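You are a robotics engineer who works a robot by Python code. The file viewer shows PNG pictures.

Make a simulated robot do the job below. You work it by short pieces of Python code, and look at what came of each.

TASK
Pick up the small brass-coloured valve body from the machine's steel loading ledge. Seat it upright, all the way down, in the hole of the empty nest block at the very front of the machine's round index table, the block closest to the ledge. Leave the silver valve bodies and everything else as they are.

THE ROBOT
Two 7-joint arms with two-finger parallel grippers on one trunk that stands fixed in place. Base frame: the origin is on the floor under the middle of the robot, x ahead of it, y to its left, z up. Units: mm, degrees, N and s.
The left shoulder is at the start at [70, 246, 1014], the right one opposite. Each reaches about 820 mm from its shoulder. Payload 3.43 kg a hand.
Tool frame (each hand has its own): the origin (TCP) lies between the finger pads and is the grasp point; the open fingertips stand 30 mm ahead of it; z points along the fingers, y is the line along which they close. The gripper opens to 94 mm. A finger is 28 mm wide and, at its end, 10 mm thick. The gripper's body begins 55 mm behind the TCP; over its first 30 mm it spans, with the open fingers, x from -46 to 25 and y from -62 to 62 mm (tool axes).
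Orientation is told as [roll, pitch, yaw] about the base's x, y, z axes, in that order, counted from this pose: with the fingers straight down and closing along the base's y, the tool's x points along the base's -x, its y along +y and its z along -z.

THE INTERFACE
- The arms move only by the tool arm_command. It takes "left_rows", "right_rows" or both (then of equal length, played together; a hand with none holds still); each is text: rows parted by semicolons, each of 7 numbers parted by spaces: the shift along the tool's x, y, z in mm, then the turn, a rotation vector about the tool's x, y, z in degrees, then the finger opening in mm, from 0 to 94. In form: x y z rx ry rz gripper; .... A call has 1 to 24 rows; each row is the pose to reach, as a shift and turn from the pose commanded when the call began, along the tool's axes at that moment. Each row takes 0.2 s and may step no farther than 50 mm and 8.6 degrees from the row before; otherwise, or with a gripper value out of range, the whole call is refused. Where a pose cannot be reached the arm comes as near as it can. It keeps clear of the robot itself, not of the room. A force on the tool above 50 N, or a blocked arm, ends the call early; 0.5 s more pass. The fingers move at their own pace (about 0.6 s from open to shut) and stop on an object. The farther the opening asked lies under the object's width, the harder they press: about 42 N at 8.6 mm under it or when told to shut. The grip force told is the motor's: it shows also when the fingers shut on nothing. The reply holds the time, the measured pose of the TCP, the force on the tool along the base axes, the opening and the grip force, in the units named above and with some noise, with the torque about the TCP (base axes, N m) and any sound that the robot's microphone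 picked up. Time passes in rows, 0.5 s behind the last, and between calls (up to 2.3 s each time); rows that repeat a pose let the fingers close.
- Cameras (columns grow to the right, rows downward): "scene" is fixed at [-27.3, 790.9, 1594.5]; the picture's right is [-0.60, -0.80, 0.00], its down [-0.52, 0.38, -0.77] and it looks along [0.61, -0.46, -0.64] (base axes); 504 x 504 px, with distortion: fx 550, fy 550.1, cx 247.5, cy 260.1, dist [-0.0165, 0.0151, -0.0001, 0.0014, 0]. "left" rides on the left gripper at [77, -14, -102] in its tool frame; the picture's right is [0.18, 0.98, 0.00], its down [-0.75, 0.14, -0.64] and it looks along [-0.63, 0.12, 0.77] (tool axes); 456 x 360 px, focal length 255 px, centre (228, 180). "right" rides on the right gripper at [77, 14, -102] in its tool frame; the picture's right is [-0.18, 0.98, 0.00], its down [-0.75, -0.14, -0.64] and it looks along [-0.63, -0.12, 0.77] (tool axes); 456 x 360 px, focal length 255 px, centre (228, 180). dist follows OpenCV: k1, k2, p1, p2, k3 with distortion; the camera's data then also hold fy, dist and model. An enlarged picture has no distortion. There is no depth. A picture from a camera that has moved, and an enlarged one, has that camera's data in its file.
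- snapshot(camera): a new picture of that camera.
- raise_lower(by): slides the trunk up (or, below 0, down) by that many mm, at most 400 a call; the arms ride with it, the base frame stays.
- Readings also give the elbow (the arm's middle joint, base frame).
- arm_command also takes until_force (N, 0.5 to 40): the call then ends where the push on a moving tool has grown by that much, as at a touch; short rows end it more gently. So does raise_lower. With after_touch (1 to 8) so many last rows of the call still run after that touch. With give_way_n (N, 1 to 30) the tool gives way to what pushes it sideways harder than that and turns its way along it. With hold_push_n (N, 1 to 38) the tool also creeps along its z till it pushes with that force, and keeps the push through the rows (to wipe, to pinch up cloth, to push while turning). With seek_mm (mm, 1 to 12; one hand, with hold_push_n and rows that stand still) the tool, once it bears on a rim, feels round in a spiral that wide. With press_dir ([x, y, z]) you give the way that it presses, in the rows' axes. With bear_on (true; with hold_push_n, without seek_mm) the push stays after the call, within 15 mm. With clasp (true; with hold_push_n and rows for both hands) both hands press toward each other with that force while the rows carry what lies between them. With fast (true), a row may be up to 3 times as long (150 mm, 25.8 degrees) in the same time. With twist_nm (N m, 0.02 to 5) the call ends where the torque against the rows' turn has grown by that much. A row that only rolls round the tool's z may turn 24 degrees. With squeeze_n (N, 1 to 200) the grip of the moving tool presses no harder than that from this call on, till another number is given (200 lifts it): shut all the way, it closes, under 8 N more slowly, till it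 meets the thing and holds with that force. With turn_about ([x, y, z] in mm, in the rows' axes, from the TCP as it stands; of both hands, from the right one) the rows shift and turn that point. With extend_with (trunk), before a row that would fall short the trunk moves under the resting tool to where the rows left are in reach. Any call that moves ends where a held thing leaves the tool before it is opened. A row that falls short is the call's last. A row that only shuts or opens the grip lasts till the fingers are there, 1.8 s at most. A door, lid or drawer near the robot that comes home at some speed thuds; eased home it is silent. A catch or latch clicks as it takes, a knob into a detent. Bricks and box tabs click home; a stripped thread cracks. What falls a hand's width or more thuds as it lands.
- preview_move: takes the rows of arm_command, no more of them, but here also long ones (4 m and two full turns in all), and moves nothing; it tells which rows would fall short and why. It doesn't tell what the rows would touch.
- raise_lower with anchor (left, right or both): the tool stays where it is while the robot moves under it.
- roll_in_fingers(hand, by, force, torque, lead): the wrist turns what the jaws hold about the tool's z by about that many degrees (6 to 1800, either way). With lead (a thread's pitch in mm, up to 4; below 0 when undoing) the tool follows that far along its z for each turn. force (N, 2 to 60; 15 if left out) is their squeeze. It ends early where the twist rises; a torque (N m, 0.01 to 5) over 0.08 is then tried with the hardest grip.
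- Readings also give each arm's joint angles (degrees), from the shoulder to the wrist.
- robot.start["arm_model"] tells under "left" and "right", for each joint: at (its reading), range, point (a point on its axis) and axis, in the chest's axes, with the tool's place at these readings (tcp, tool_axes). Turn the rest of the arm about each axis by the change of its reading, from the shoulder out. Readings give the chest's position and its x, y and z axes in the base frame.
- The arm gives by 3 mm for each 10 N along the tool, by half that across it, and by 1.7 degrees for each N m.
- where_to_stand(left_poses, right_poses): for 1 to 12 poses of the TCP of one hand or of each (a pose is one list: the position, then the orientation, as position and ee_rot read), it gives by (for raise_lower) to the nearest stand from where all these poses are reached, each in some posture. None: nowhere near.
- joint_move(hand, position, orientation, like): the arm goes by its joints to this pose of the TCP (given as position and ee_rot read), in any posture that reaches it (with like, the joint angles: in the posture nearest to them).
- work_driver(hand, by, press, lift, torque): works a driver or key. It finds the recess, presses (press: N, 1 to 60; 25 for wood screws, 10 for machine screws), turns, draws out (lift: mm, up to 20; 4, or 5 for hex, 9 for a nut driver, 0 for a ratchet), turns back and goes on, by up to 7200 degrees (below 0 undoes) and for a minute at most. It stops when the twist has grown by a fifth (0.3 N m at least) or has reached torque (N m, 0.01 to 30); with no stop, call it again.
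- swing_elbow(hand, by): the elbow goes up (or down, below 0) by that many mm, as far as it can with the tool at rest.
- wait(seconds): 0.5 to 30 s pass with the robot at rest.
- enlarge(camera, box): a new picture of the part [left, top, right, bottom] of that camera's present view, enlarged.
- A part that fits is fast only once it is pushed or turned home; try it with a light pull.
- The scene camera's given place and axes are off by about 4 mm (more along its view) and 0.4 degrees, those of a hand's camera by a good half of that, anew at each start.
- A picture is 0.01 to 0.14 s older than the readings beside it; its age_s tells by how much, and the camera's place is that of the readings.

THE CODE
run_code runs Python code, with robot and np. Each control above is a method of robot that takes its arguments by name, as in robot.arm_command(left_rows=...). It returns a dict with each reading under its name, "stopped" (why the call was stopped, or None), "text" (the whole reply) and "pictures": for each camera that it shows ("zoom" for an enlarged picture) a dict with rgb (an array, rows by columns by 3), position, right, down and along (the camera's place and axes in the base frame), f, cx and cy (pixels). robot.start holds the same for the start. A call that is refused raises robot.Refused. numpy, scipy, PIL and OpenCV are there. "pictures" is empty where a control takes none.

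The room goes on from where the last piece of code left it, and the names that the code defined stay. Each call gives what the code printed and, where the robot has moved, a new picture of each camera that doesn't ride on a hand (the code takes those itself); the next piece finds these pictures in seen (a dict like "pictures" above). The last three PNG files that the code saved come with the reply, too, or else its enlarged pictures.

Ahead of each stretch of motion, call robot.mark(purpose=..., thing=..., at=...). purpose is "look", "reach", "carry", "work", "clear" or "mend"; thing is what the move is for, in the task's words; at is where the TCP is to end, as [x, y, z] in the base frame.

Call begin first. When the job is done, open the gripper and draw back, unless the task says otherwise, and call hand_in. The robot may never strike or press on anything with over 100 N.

Request:
begin()

```text
The code runs in /workdir/runs/start0.
time: 0.0
left_position: [338.9, 487.6, 1236.8]
left_ee_rot: [0.1, -0.2, 0.0]
left_force: [-0.1, -0.3, 0.1]
left_ft_torque: [0.0, 0.04, -0.03]
left_finger_gap: 94.1
left_grip_force: 0.0
left_joint angles: [169.6, -4.1, -55.3, 69.2, 63.6, -137.6, 1.1]
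left_elbow: [139.0, 250.8, 1294.8]
right_position: [293.9, 13.9, 1152.2]
right_ee_rot: [0.0, 0.0, 0.0]
right_force: [-0.8, 0.6, -0.1]
right_ft_torque: [0.01, 0.01, 0.07]
right_finger_gap: 94.3
right_grip_force: 0.2
right_joint angles: [145.2, 17.1, 90.6, 92.8, 99.0, 127.7, -143.3]
right_elbow: [228.7, -303.4, 1247.4]
trunk travel left (down, up): [-594.0, 246.0]
chest position: [0.2, -1.7, 1013.6]
chest axes: [[1.0, 0.0, -0.0001], [0.0, 1.0, -0.0001], [0.0001, 0.0001, 1.0]]
at 0 s; pictures: scene
```

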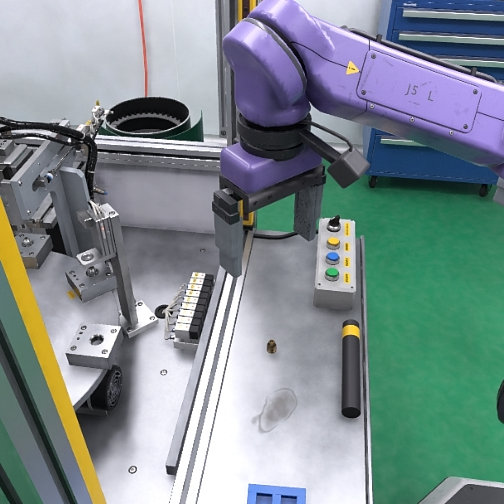

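```python
from PIL import Image
import json
print(robot.start.keys())
print(robot.start['arm_model'])
def save(p,name,scale=1):
    im=Image.fromarray(np.asarray(p['rgb']).astype(np.uint8))
    if scale!=1: im=im.resize((int(im.width*scale),int(im.height*scale)),Image.LANCZOS)
    im.save(name)
def info(p): return {k:v for k,v in p.items() if k!='rgb'}
L0=robot.snapshot(camera='left')['pictures']['left']; R0=robot.snapshot(camera='right')['pictures']['right']
S0=robot.start['pictures']['scene']
save(L0,'l0.png',2); save(R0,'r0.png',2); save(S0,'s0.png',2)
print(info(L0),info(R0),info(S0))
```

```text
dict_keys(['stopped', 'text', 'time', 'left_position', 'left_ee_rot', 'left_force', 'left_ft_torque', 'left_finger_gap', 'left_grip_force', 'left_joint angles', 'left_elbow', 'right_position', 'right_ee_rot', 'right_force', 'right_ft_torque', 'right_finger_gap', 'right_grip_force', 'right_joint angles', 'right_elbow', 'trunk travel left (down, up)', 'chest position', 'chest axes', 'pictures', 'arm_model'])
{'left': {'at': [169.6, -4.07, -55.3, 69.21, 63.61, -137.61, 1.07], 'range': [[-66.0, 170.0], [-23.0, 147.0], [-147.0, 147.0], [2.0, 144.0], [-164.0, 164.0], [-164.0, 164.0], [-172.0, 172.0]], 'point': [[69.9, 176.9, 0.1], [69.9, 246.2, 0.1], [85.5, 240.0, 85.3], [138.9, 249.9, 282.8], [201.8, 318.6, 343.3], [337.6, 487.3, 412.9], [337.7, 487.4, 357.9]], 'axis': [[0.0, -1.0, -0.0001], [-0.9836, 0.0, 0.1804], [-0.18, 0.0711, -0.9811], [-0.8014, 0.5678, 0.1881], [-0.5972, -0.7415, -0.306], [-0.0168, -0.8668, 0.4985], [-0.0015, -0.0019, 1.0]], 'slides': [False, False, False, False, False, False, False], 'tcp': [337.9, 487.7, 222.9], 'tool_axes': [[-1.0, -0.0002, -0.0015], [-0.0002, 1.0, 0.0019], [0.0015, 0.0019, -1.0]]}, 'right': {'at': [145.24, 17.08, 90.59, 92.79, 98.99, 127.73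, -143.31], 'range': [[-66.0, 170.0], [-23.0, 147.0], [-147.0, 147.0], [2.0, 144.0], [-164.0, 164.0], [-164.0, 164.0], [-172.0, 172.0]], 'point': [[69.9, -177.2, 0.1], [69.9, -246.4, 0.0], [117.2, -271.9, 68.3], [232.4, -303.1, 234.8], [262.9, -206.7, 280.7], [293.0, 13.7, 328.2], [293.0, 13.7, 273.2]], 'axis': [[0.0, -1.0, -0.0001], [0.8217, 0.0001, -0.57], [0.5449, -0.2938, 0.7854], [-0.8233, -0.0099, 0.5675], [0.1323, 0.969, 0.2088], [-0.5173, 0.6945, -0.5], [-0.0001, 0.0001, -1.0]], 'slides': [False, False, False, False, False, False, False], 'tcp': [293.0, 13.7, 138.2], 'tool_axes': [[-1.0, 0.0001, 0.0001], [0.0001, 1.0, 0.0001], [-0.0001, 0.0001, -1.0]]}}
{'position': array([ 260.4,  473.8, 1339.4]), 'right': array([-0.185 ,  0.9828,  0.0021]), 'down': array([0.7527, 0.1403, 0.6432]), 'along': array([ 0.6318,  0.1205, -0.7657]), 'f': 255.1, 'cx': 228.0, 'cy': 180.0, 'age_s': 0.074} {'position': array([ 215.9,   30.7, 1253.7]), 'right': array([ 1.843e-01,  9.829e-01, -4.000e-04]), 'down': array([ 0.7541, -0.1412,  0.6414]), 'along': array([ 0.6303, -0.1184, -0.7672]), 'f': 255.1, 'cx': 228.0, 'cy': 180.0, 'age_s': 0.083} {'position': array([ -27.3,  790.9, 1594.5]), 'right': array([-0.5971, -0.8022,  0.    ]), 'down': array([-0.516 ,  0.3841, -0.7657]), 'along': array([ 0.6142, -0.4572, -0.6432]), 'f': 550.0, 'cx': 247.5, 'cy': 260.1, 'fy': 550.1, 'dist': array([-0.0165,  0.0151, -0.0001,  0.0014,  0.    ]), 'model': 'radial', 'age_s': 0.078}
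at 0 s; pictures: l0.png, r0.png, s0.png
```

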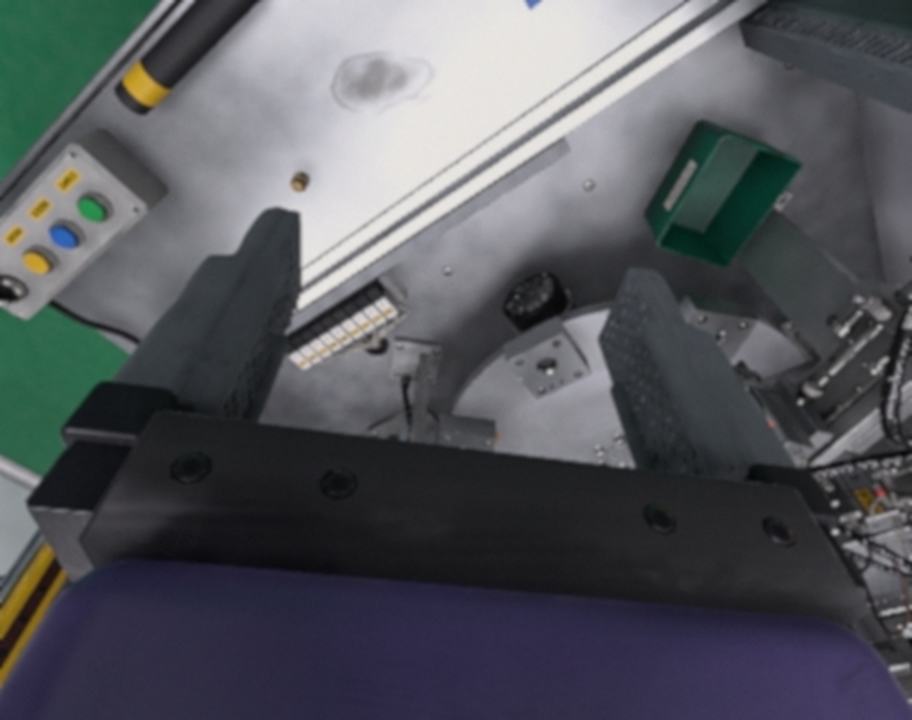

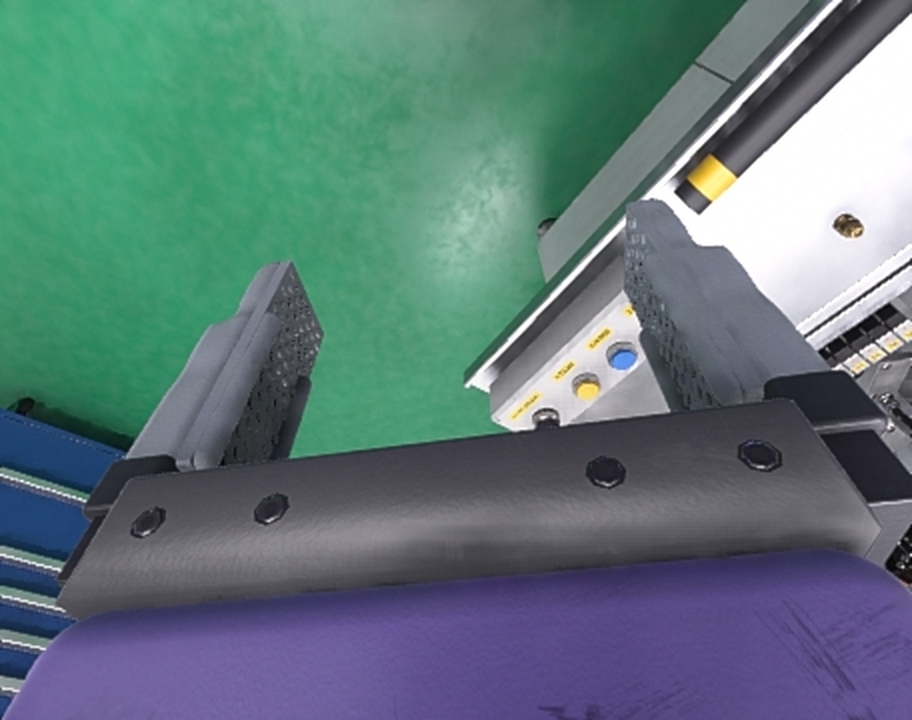

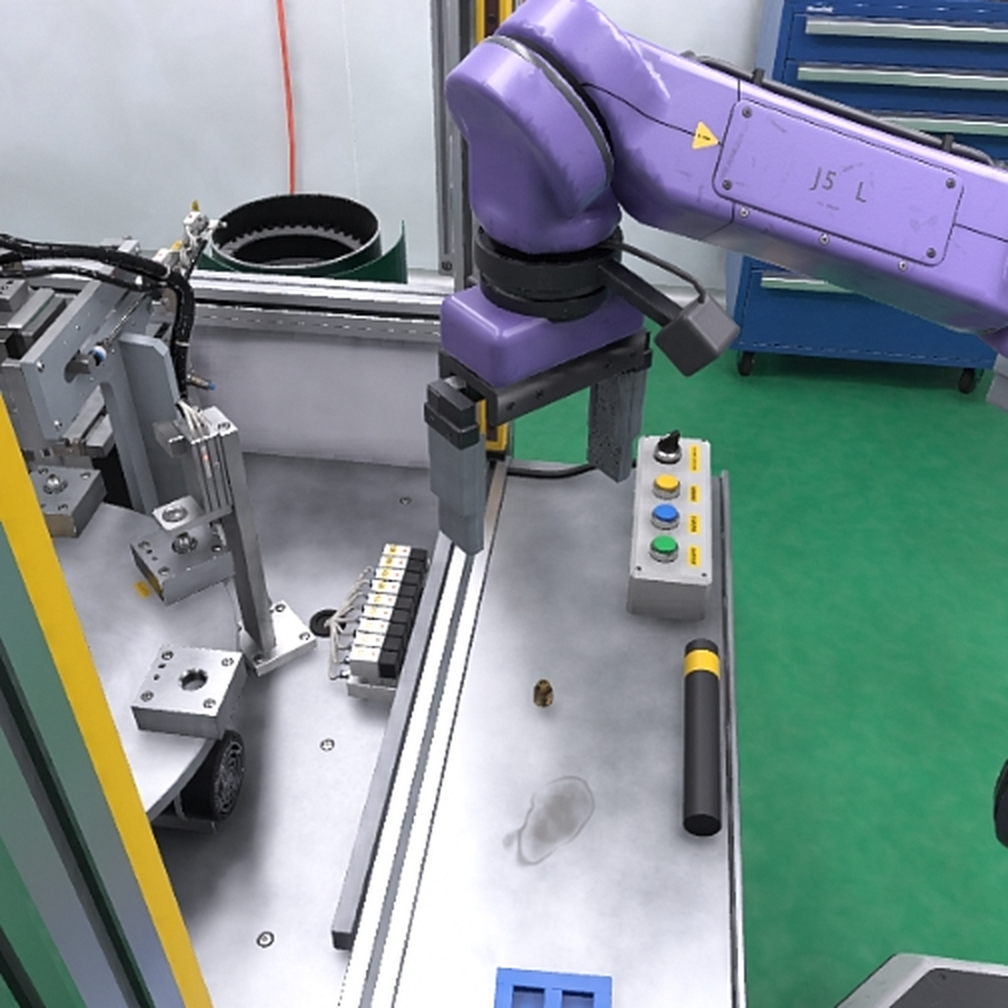

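```python
def zoom(cam,box):
    return robot.enlarge(camera=cam,box=box)['pictures']['zoom']
def ctr(cam,u,v,h): return zoom(cam,[int(u-h),int(v-h),int(u+h),int(v+h)])
Zs=ctr('scene',271,346,24); Zl=ctr('left',150,91,24); Zr=ctr('right',424,113,24)
for z,n in ((Zs,'zs'),(Zl,'zl'),(Zr,'zr')):
    save(z,n+'.png'); print(z['rgb'].shape,info(z))
```

```text
(504, 504, 3) {'position': array([ -27.3,  790.9, 1594.5]), 'right': array([-0.5971, -0.8022,  0.    ]), 'down': array([-0.516 ,  0.3841, -0.7657]), 'along': array([ 0.6142, -0.4572, -0.6432]), 'f': 5770.7, 'cx': 5.6, 'cy': -649.7, 'age_s': 0.078}
(360, 456, 3) {'position': array([ 260.4,  473.8, 1339.4]), 'right': array([-0.185 ,  0.9828,  0.0021]), 'down': array([0.7527, 0.1403, 0.6432]), 'along': array([ 0.6318,  0.1205, -0.7657]), 'f': 1913.2, 'cx': 813.0, 'cy': 847.5, 'age_s': 0.074}
(360, 456, 3) {'position': array([ 215.9,   30.7, 1253.7]), 'right': array([ 1.843e-01,  9.829e-01, -4.000e-04]), 'down': array([ 0.7541, -0.1412,  0.6414]), 'along': array([ 0.6303, -0.1184, -0.7672]), 'f': 1913.2, 'cx': -1242.0, 'cy': 682.5, 'age_s': 0.083}
at 0 s; pictures: zs.png, zl.png, zr.png
```

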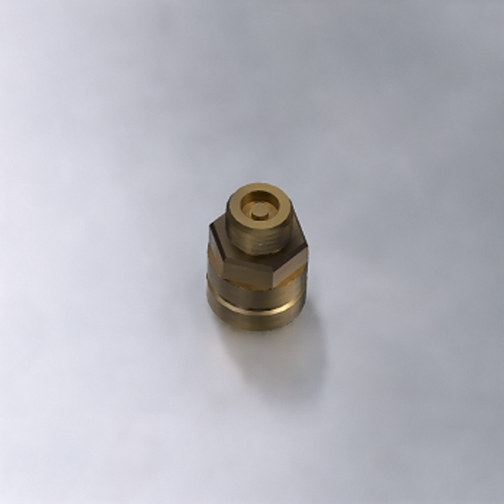

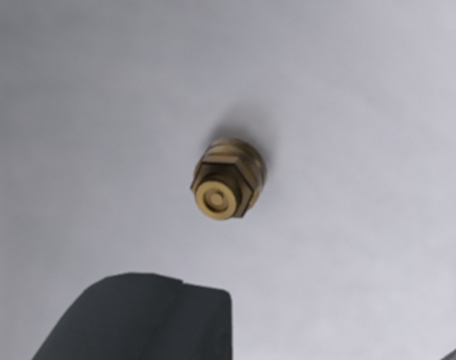

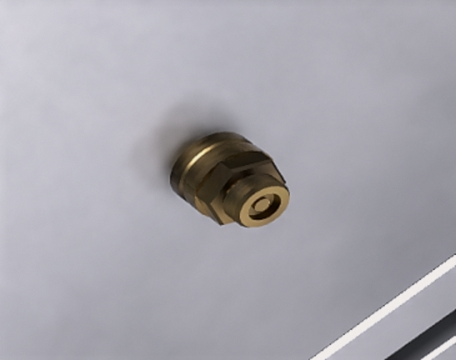

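```python
def ray(p,u,v):
    d=p['along']+p['right']*(u-p['cx'])/p['f']+p['down']*(v-p['cy'])/p['f']
    return np.array(p['position'],float),d/np.linalg.norm(d)
def tri(*rs):
    A=np.zeros((3,3));b=np.zeros(3)
    for o,d in rs:
        M=np.eye(3)-np.outer(d,d);A+=M;b+=M@o
    x=np.linalg.solve(A,b)
    return x,[float(np.linalg.norm(np.cross(x-o,d))) for o,d in rs]
def proj(p,X):
    d=np.asarray(X,float)-p['position']; z=d@p['along']
    return np.stack([p['cx']+p['f']*(d@p['right'])/z,p['cy']+p['f']*(d@p['down'])/z],-1)
def onz(p,u,v,z):
    o,d=ray(p,u,v); return o+d*(z-o[2])/d[2]
np.set_printoptions(precision=2,suppress=True)
a=ray(Zs,259.5,204.5);b=ray(Zl,216,198.5);c=ray(Zr,264.5,206.5)
print(tri(a,b,c),tri(a,b),tri(b,c),tri(a,c))
Ns=ctr('scene',96,343,40); Nl=ctr('left',273,183,30)
save(Ns,'ns.png',2);save(Nl,'nl.png',2)
Ws=zoom('scene',[0,170,240,410]); save(Ws,'ws.png',2)
```

```text
(array([488.43, 350.45, 826.39]), [3.1201071610087414, 2.1224181304839043, 1.5339992567803928]) (array([481.83, 355.8 , 839.81]), [1.229159299409734, 1.2291592994096503]) (array([488.31, 351.2 , 823.44]), [0.3369753936028994, 0.3369753936029942]) (array([489.04, 349.57, 826.97]), [2.183787360107355, 2.1837873601072997])
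at 0 s; pictures: ns.png, nl.png, ws.png
```

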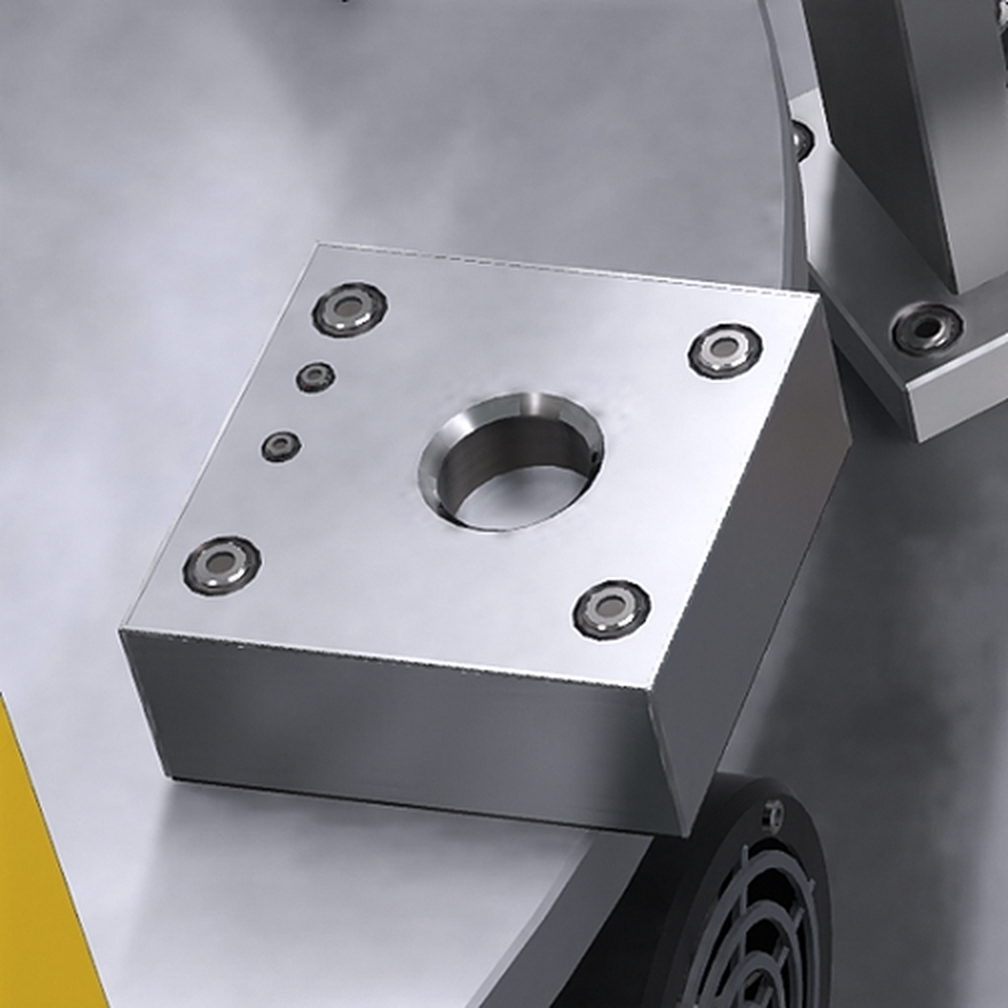

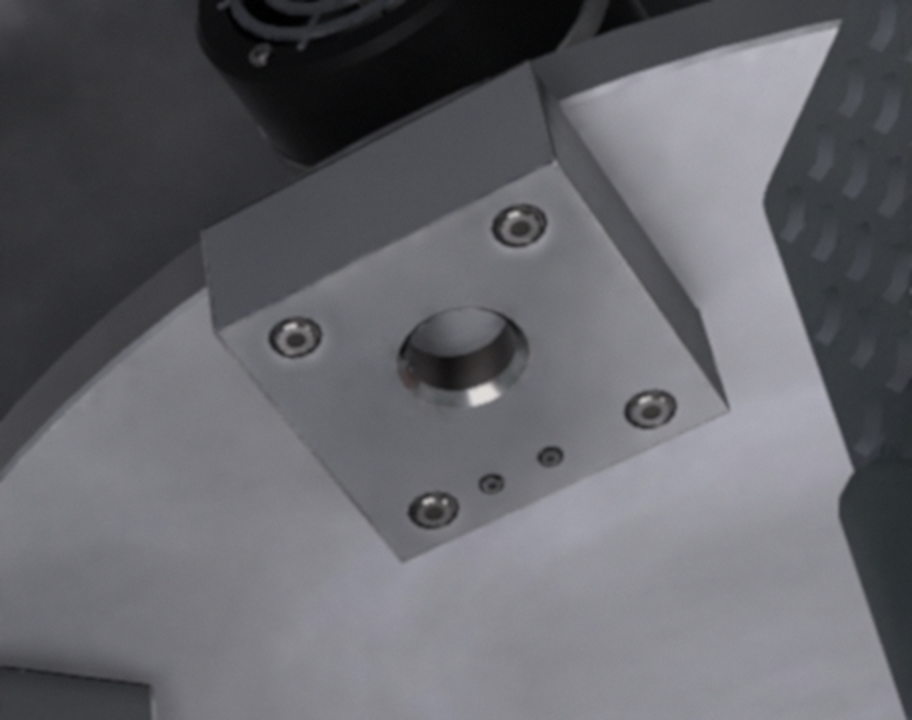

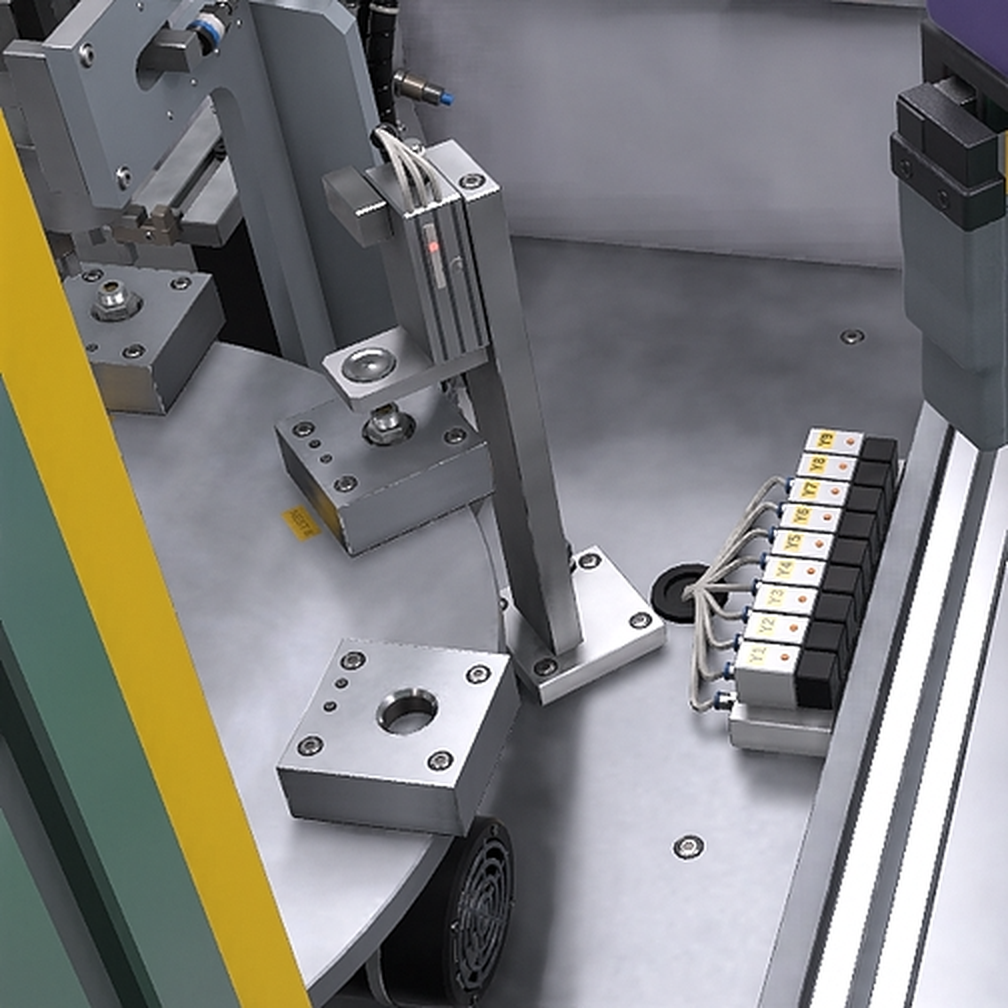

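```python
ps={'A':((349,309),(433,510)),'B':((724,350),(295,337)),'C':((611,609),(519,225)),'D':((221,565),(650,409)),'H':((511,461),(463,356)),
'cA':((318,242),(403,561)),'cB':((820,295),(218,333)),'cC':((651,688),(555,160)),'cD':((120,628),(729,408))}
N={}
for k,(s,l) in ps.items():
    x,e=tri(ray(Ns,s[0]/2,s[1]/2),ray(Nl,l[0]/2,l[1]/2)); N[k]=x; print(k,x,e)
print([np.linalg.norm(N[a]-N[b]) for a,b in (('A','B'),('B','C'),('C','D'),('D','A'),('cA','cB'),('cB','cC'))])
W1=zoom('left',[150,90,456,300]); save(W1,'w1.png',2)
W2=zoom('scene',[0,0,260,260]); save(W2,'w2.png',2)
W3=zoom('left',[228,0,456,180]); save(W3,'w3.png',2)
```

```text
A [622.5  638.71 935.09] [1.7395346845357569, 1.7395346845356092]
B [586.49 602.92 935.66] [1.6447868500069796, 1.6447868500070293]
C [555.54 633.47 935.59] [1.4945151814812627, 1.494515181481294]
D [591.69 669.41 934.91] [1.5921528069189819, 1.5921528069189406]
H [585.61 633.   935.3 ] [1.6436838378003331, 1.6436838378001657]
cA [636.14 637.06 935.02] [1.7709627316047372, 1.7709627316044179]
cB [586.6  589.07 937.21] [1.4875903046304213, 1.487590304630124]
cC [541.13 635.03 935.66] [1.364023484883658, 1.3640234848835755]
cD [589.58 683.46 934.46] [1.8465762752541075, 1.8465762752538775]
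[np.float64(50.77634317929271), np.float64(43.49259364915966), np.float64(50.975723691390634), np.float64(43.49483623970003), np.float64(69.00649399447258), np.float64(64.67273048198857)]
at 0 s; pictures: w1.png, w2.png, w3.png
```

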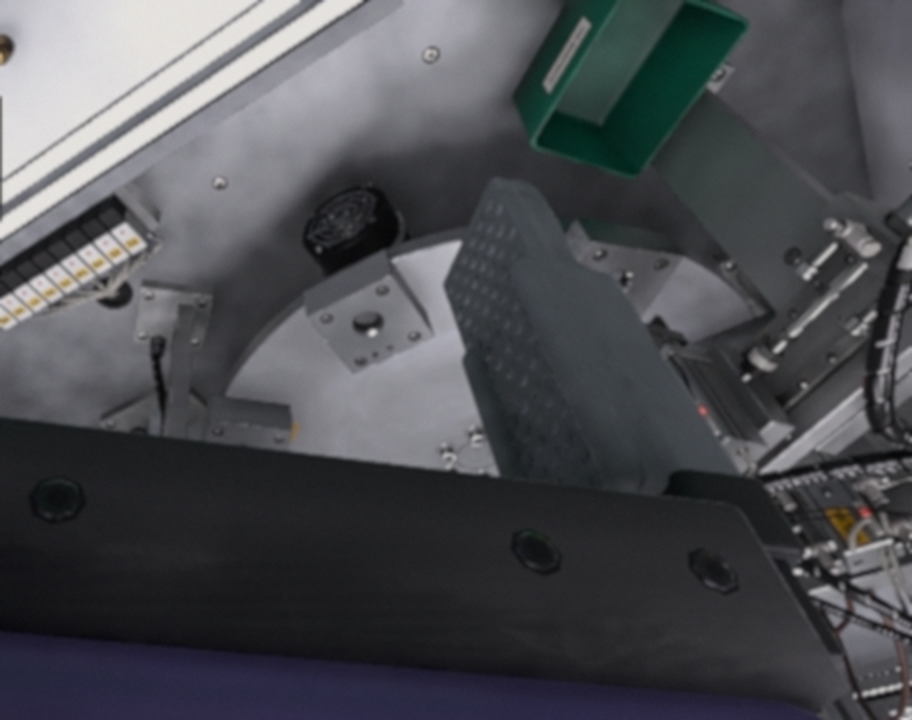

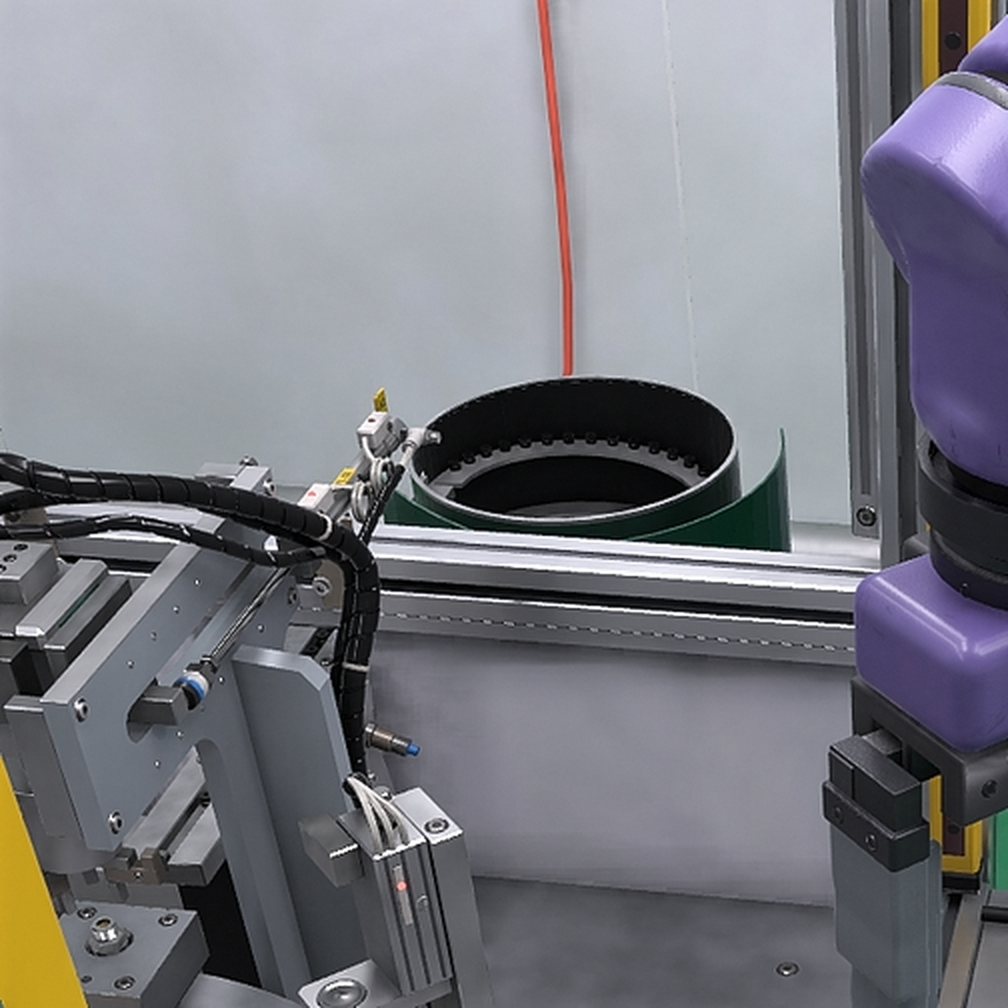

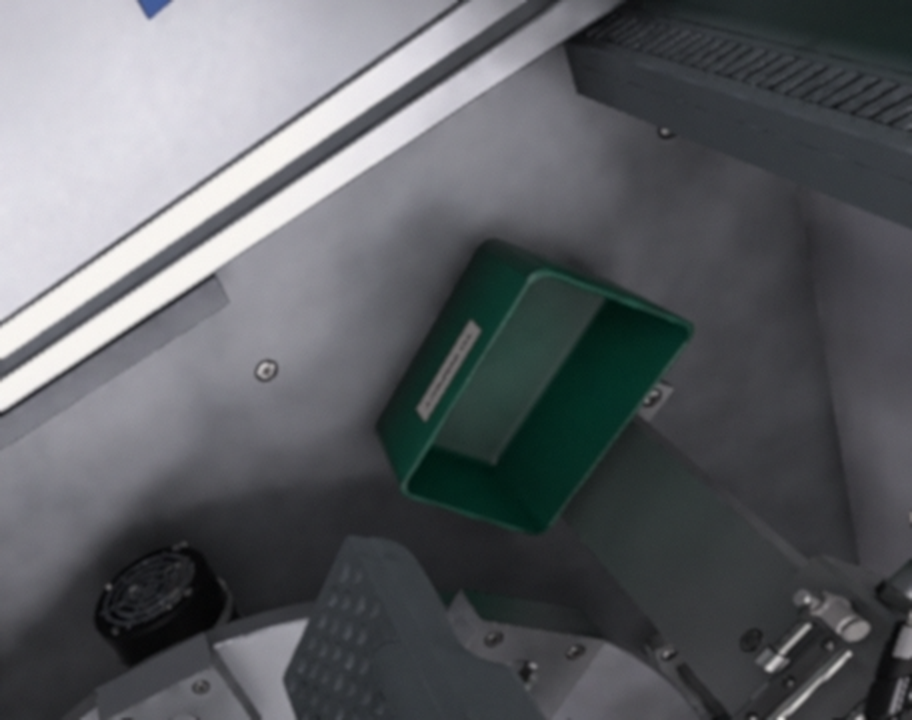

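```python
from PIL import ImageDraw
def crop(p,u,v,h,s,name,gamma=1.0,pts=None,lines=None):
    a=np.asarray(p['rgb']).astype(float)/255
    im=Image.fromarray((a**gamma*255).astype(np.uint8)).crop((u-h,v-h,u+h,v+h)).resize((2*h*s,2*h*s),Image.BICUBIC)
    d=ImageDraw.Draw(im)
    if lines:
        for ln in lines:
            q=(proj(p,ln)-[u-h,v-h])*s
            d.line([tuple(x) for x in q],fill=(0,255,0),width=1)
    if pts is not None:
        for q in (proj(p,pts)-[u-h,v-h])*s: d.ellipse([q[0]-2,q[1]-2,q[0]+2,q[1]+2],outline=(255,0,0))
    im.save(name)
crop(Zs,258,256,90,5,'a.png',0.6);crop(Zl,228,180,56,8,'b.png',0.6);crop(Zr,228,180,75,6,'c.png',0.6)
```

```text
at 0 s; pictures: a.png, b.png, c.png
```

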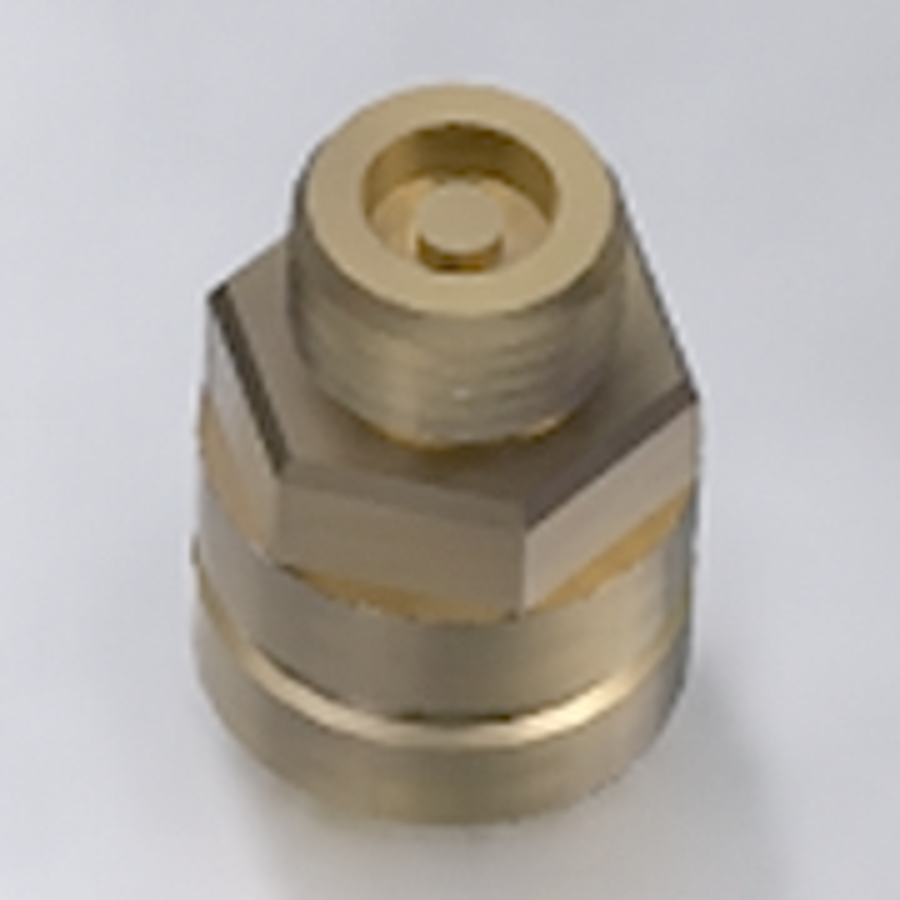

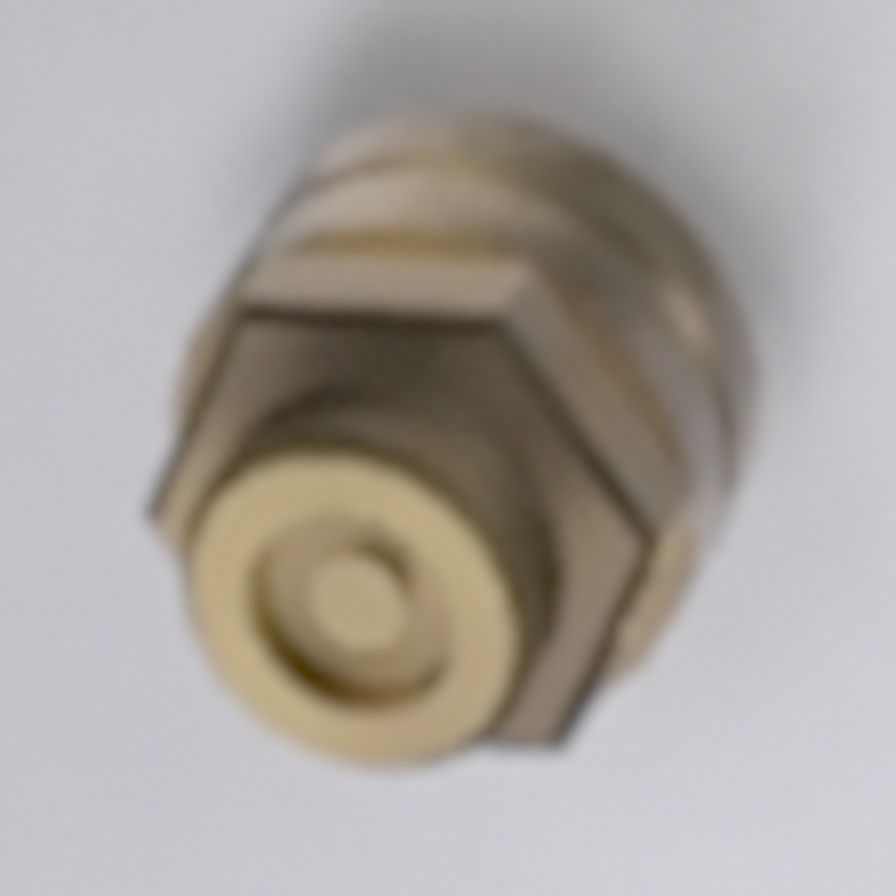

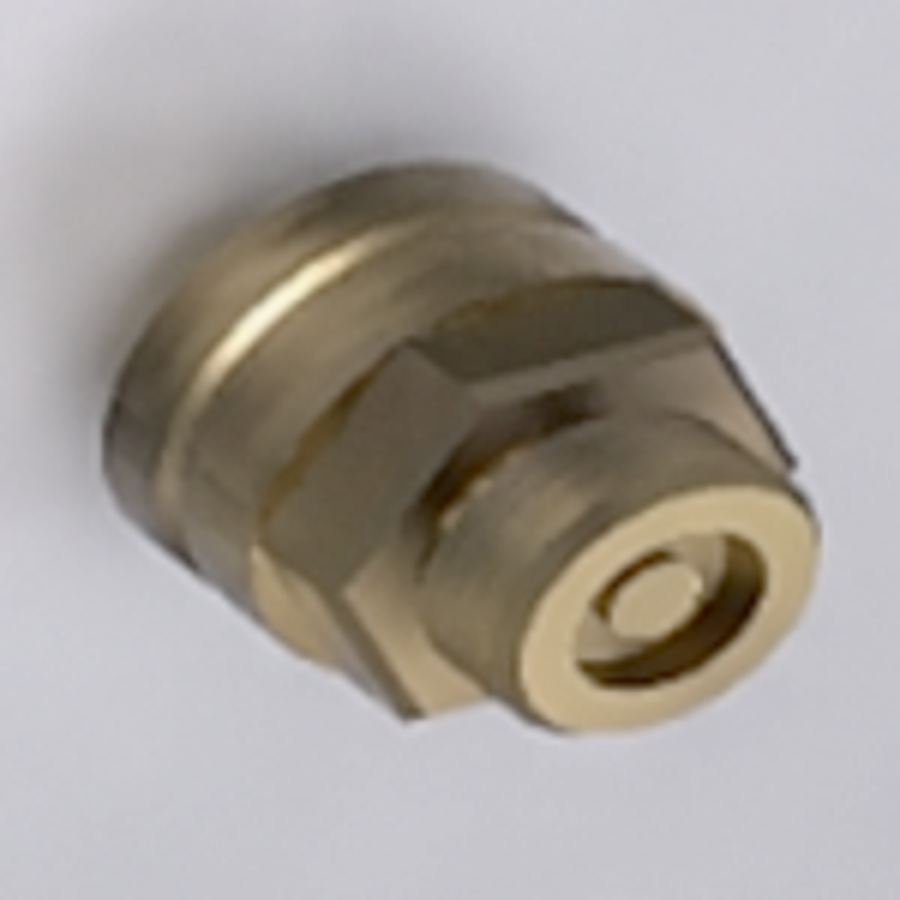

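```python
from scipy.optimize import least_squares
from scipy.spatial.transform import Rotation as Rot
def un(q,u,v,h,s): return np.array(q,float)/s+[u-h,v-h]
def circ(c,r,z): t=np.linspace(0,2*np.pi,60); return np.c_[c[0]+r*np.cos(t),c[1]+r*np.sin(t),np.full(60,z)]
def hexa(c,r,z,a): t=np.radians(a+np.arange(7)*60); return np.c_[c[0]+r*np.cos(t),c[1]+r*np.sin(t),np.full(7,z)]
ZT=825
for p,cr,top,cs in ((Zs,(258,256,90,5),(460,200),[(208,298),(276,477),(524,528),(698,398)]),(Zl,(228,180,56,8),(356,610),[(147,515),(240,308),(508,316),(653,535),(565,748)]),(Zr,(228,180,75,6),(670,609),[(405,720),(328,590),(470,385),(712,328),(797,465)])):
    T=onz(p,*un(top,*cr),ZT)
    px=un(cs,*cr)
    best=None
    for sg in (1,-1):
      for a0 in range(0,360,60):
        def f(x):
            t=np.radians(x[0]+sg*60*np.arange(len(px)))
            return (proj(p,np.c_[T[0]+x[1]*np.cos(t),T[1]+x[1]*np.sin(t),np.full(len(t),ZT-x[2])])-px).ravel()
        r=least_squares(f,[a0,9,8])
        if best is None or r.cost<best.cost: best=r
    print(T,best.x,best.x[0]%60,best.cost)
T=onz(Zs,*un((460,200),258,256,90,5),ZT)
def model(T,a): return [circ(T,5.4,T[2]),circ(T,6,T[2]-.6),hexa(T,9.1,T[2]-8,a),hexa(T,9.1,T[2]-12.6,a),circ(T,8.9,T[2]-12.8),circ(T,8.9,T[2]-24)]
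crop(Zs,258,256,90,5,'a.png',0.6,lines=model(T,34))
T=onz(Zr,*un((670,609),228,180,75,6),ZT);crop(Zr,228,180,75,6,'c.png',0.6,lines=model(T,34))
Sv=ctr('scene',27,242,20);save(Sv,'b.png',2)
```

```text
[492.68 347.95 825.  ] [217.51  -8.89   7.71] 37.50502114366441 1.2827145800873518
[487.73 351.79 825.  ] [277.99   8.72   7.35] 37.9932305016394 1.2530616042124691
[487.72 350.12 825.  ] [336.93   8.78   7.56] 36.92825985400788 1.5810184422728495
at 0 s; pictures: a.png, c.png, b.png
```

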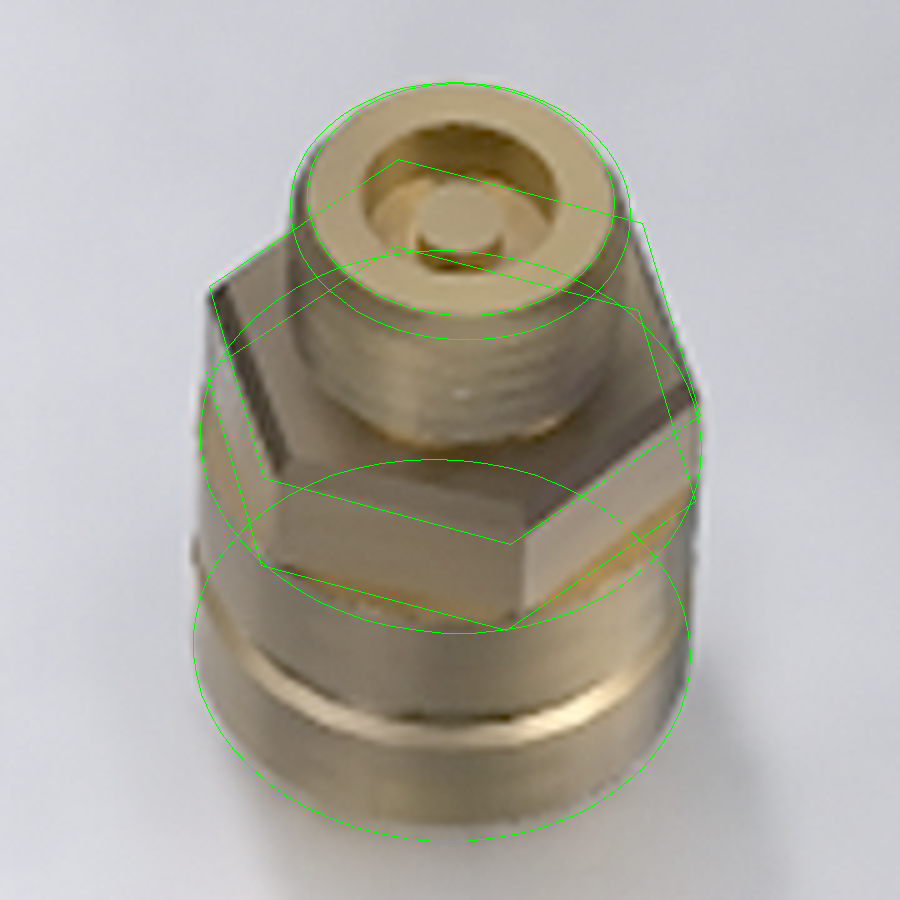

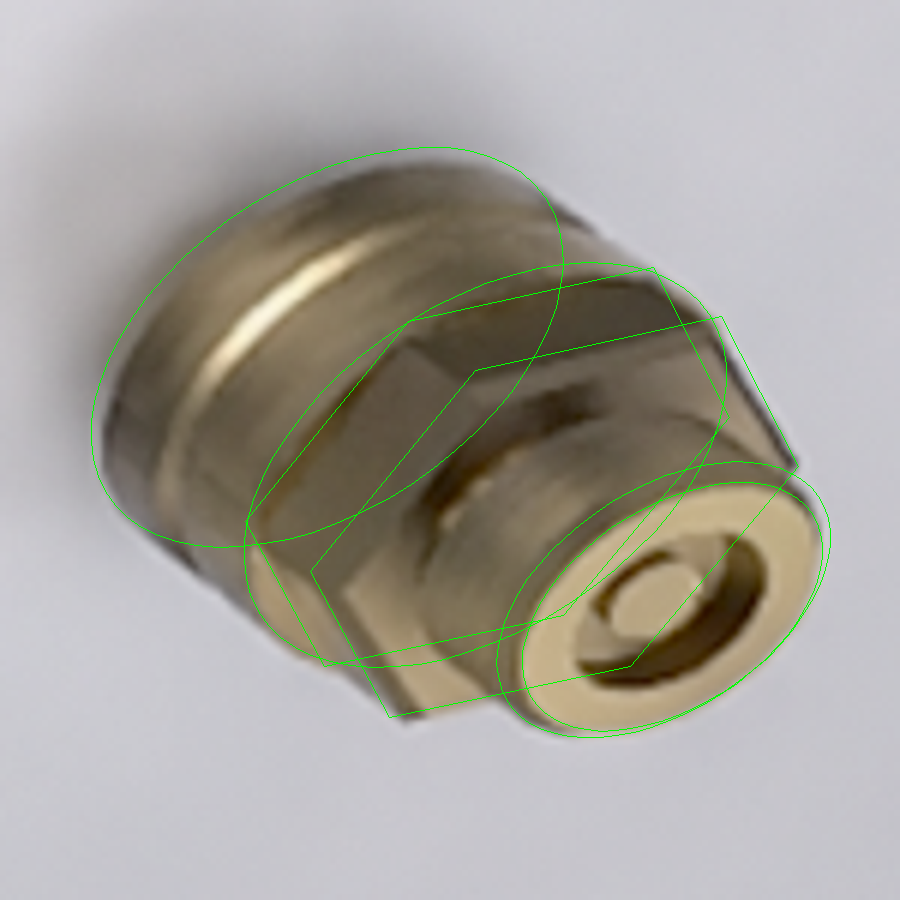

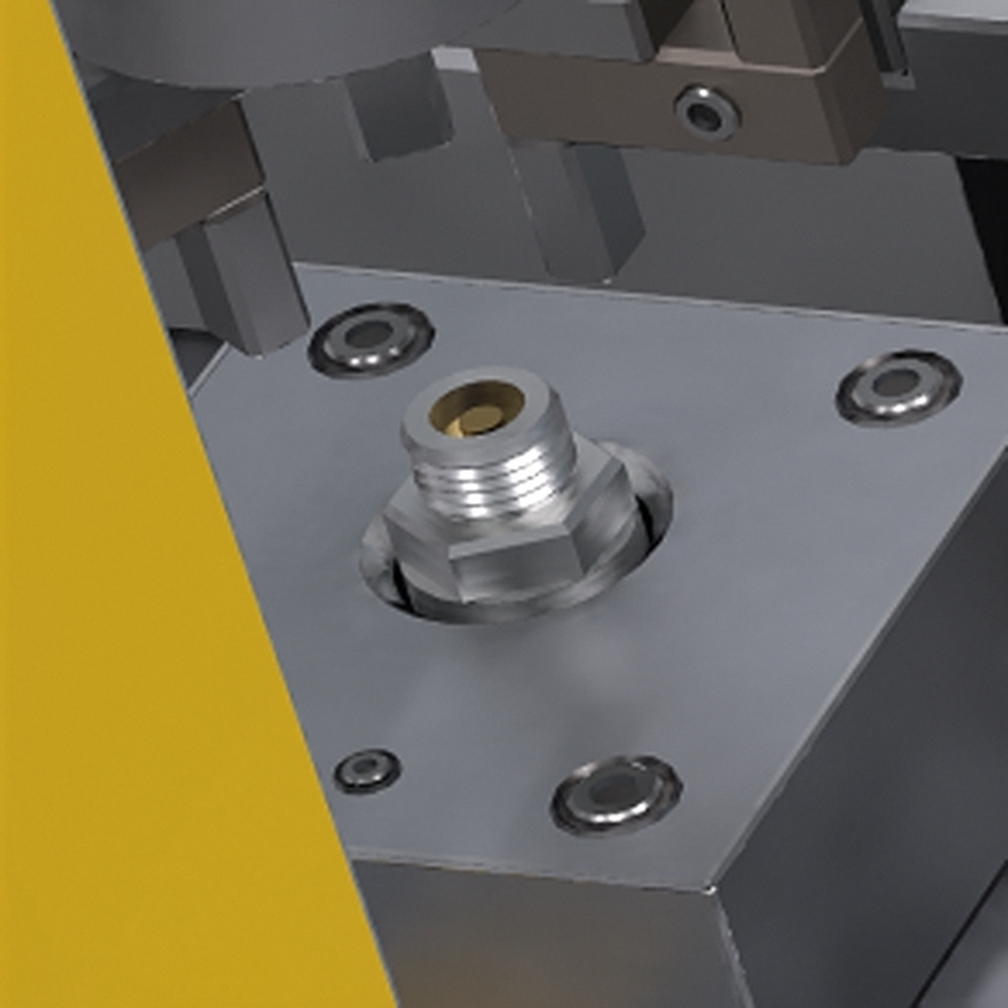

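```python
H=onz(Ns,511/2,461/2,930)
print(H)
crop(Ns,255,231,64,7,'a.png',0.7,lines=[circ(H,11.4,930),circ(H,9.4,928),circ(H,9.4,920)])
H2=onz(Nl,463/2,356/2,930);print(H2)
crop(Nl,231,178,45,10,'b.png',0.6,lines=[circ(H2,11.4,930),circ(H2,9.4,928),circ(H2,9.4,920)])
# floor screws & post
print('screw',tri(ray(Ws,688/2,847/2),ray(W1,220/2,183/2)))
print('post plate screw',tri(ray(Ws,641/2,620/2),ray(W1,203/2,298/2)))
pb=onz(Ws,560/2,655/2,812);print('post base',pb)
for z in (1000,1030,1060,1090): print(z,onz(Ws,472/2,200/2,z),onz(Ws,355/2,215/2,z),onz(Ws,352/2,400/2,z))
Fs=ctr('scene',268,232,60);save(Fs,'c.png',2)
print(robot.where_to_stand(left_poses=[[488,351,843,0,0,37.5],[588,633,962,0,0,37.5],[588,633,1030,0,0,37.5]])['text'])
```

```text
[592.78 631.73 930.  ]
[587.77 634.4  930.  ]
screw (array([589.23, 526.45, 770.23]), [1.8575387937121033, 1.8575387937120997])
post plate screw (array([620.41, 519.72, 887.71]), [0.017773958876496538, 0.017773958876491282])
post base [692.49 531.76 812.  ]
1000 [ 789.09  496.66 1000.  ] [ 809.47  542.96 1000.  ] [ 692.84  595.71 1000.  ]
1030 [ 747.89  511.51 1030.  ] [ 767.24  555.47 1030.  ] [ 656.5   605.56 1030.  ]
1060 [ 706.69  526.36 1060.  ] [ 725.02  567.98 1060.  ] [ 620.16  615.41 1060.  ]
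1090 [ 665.5  541.2 1090. ] [ 682.79  580.5  1090.  ] [ 583.82  625.26 1090.  ]
by: None
at 0 s; pictures: scene, a.png, b.png, c.png
```

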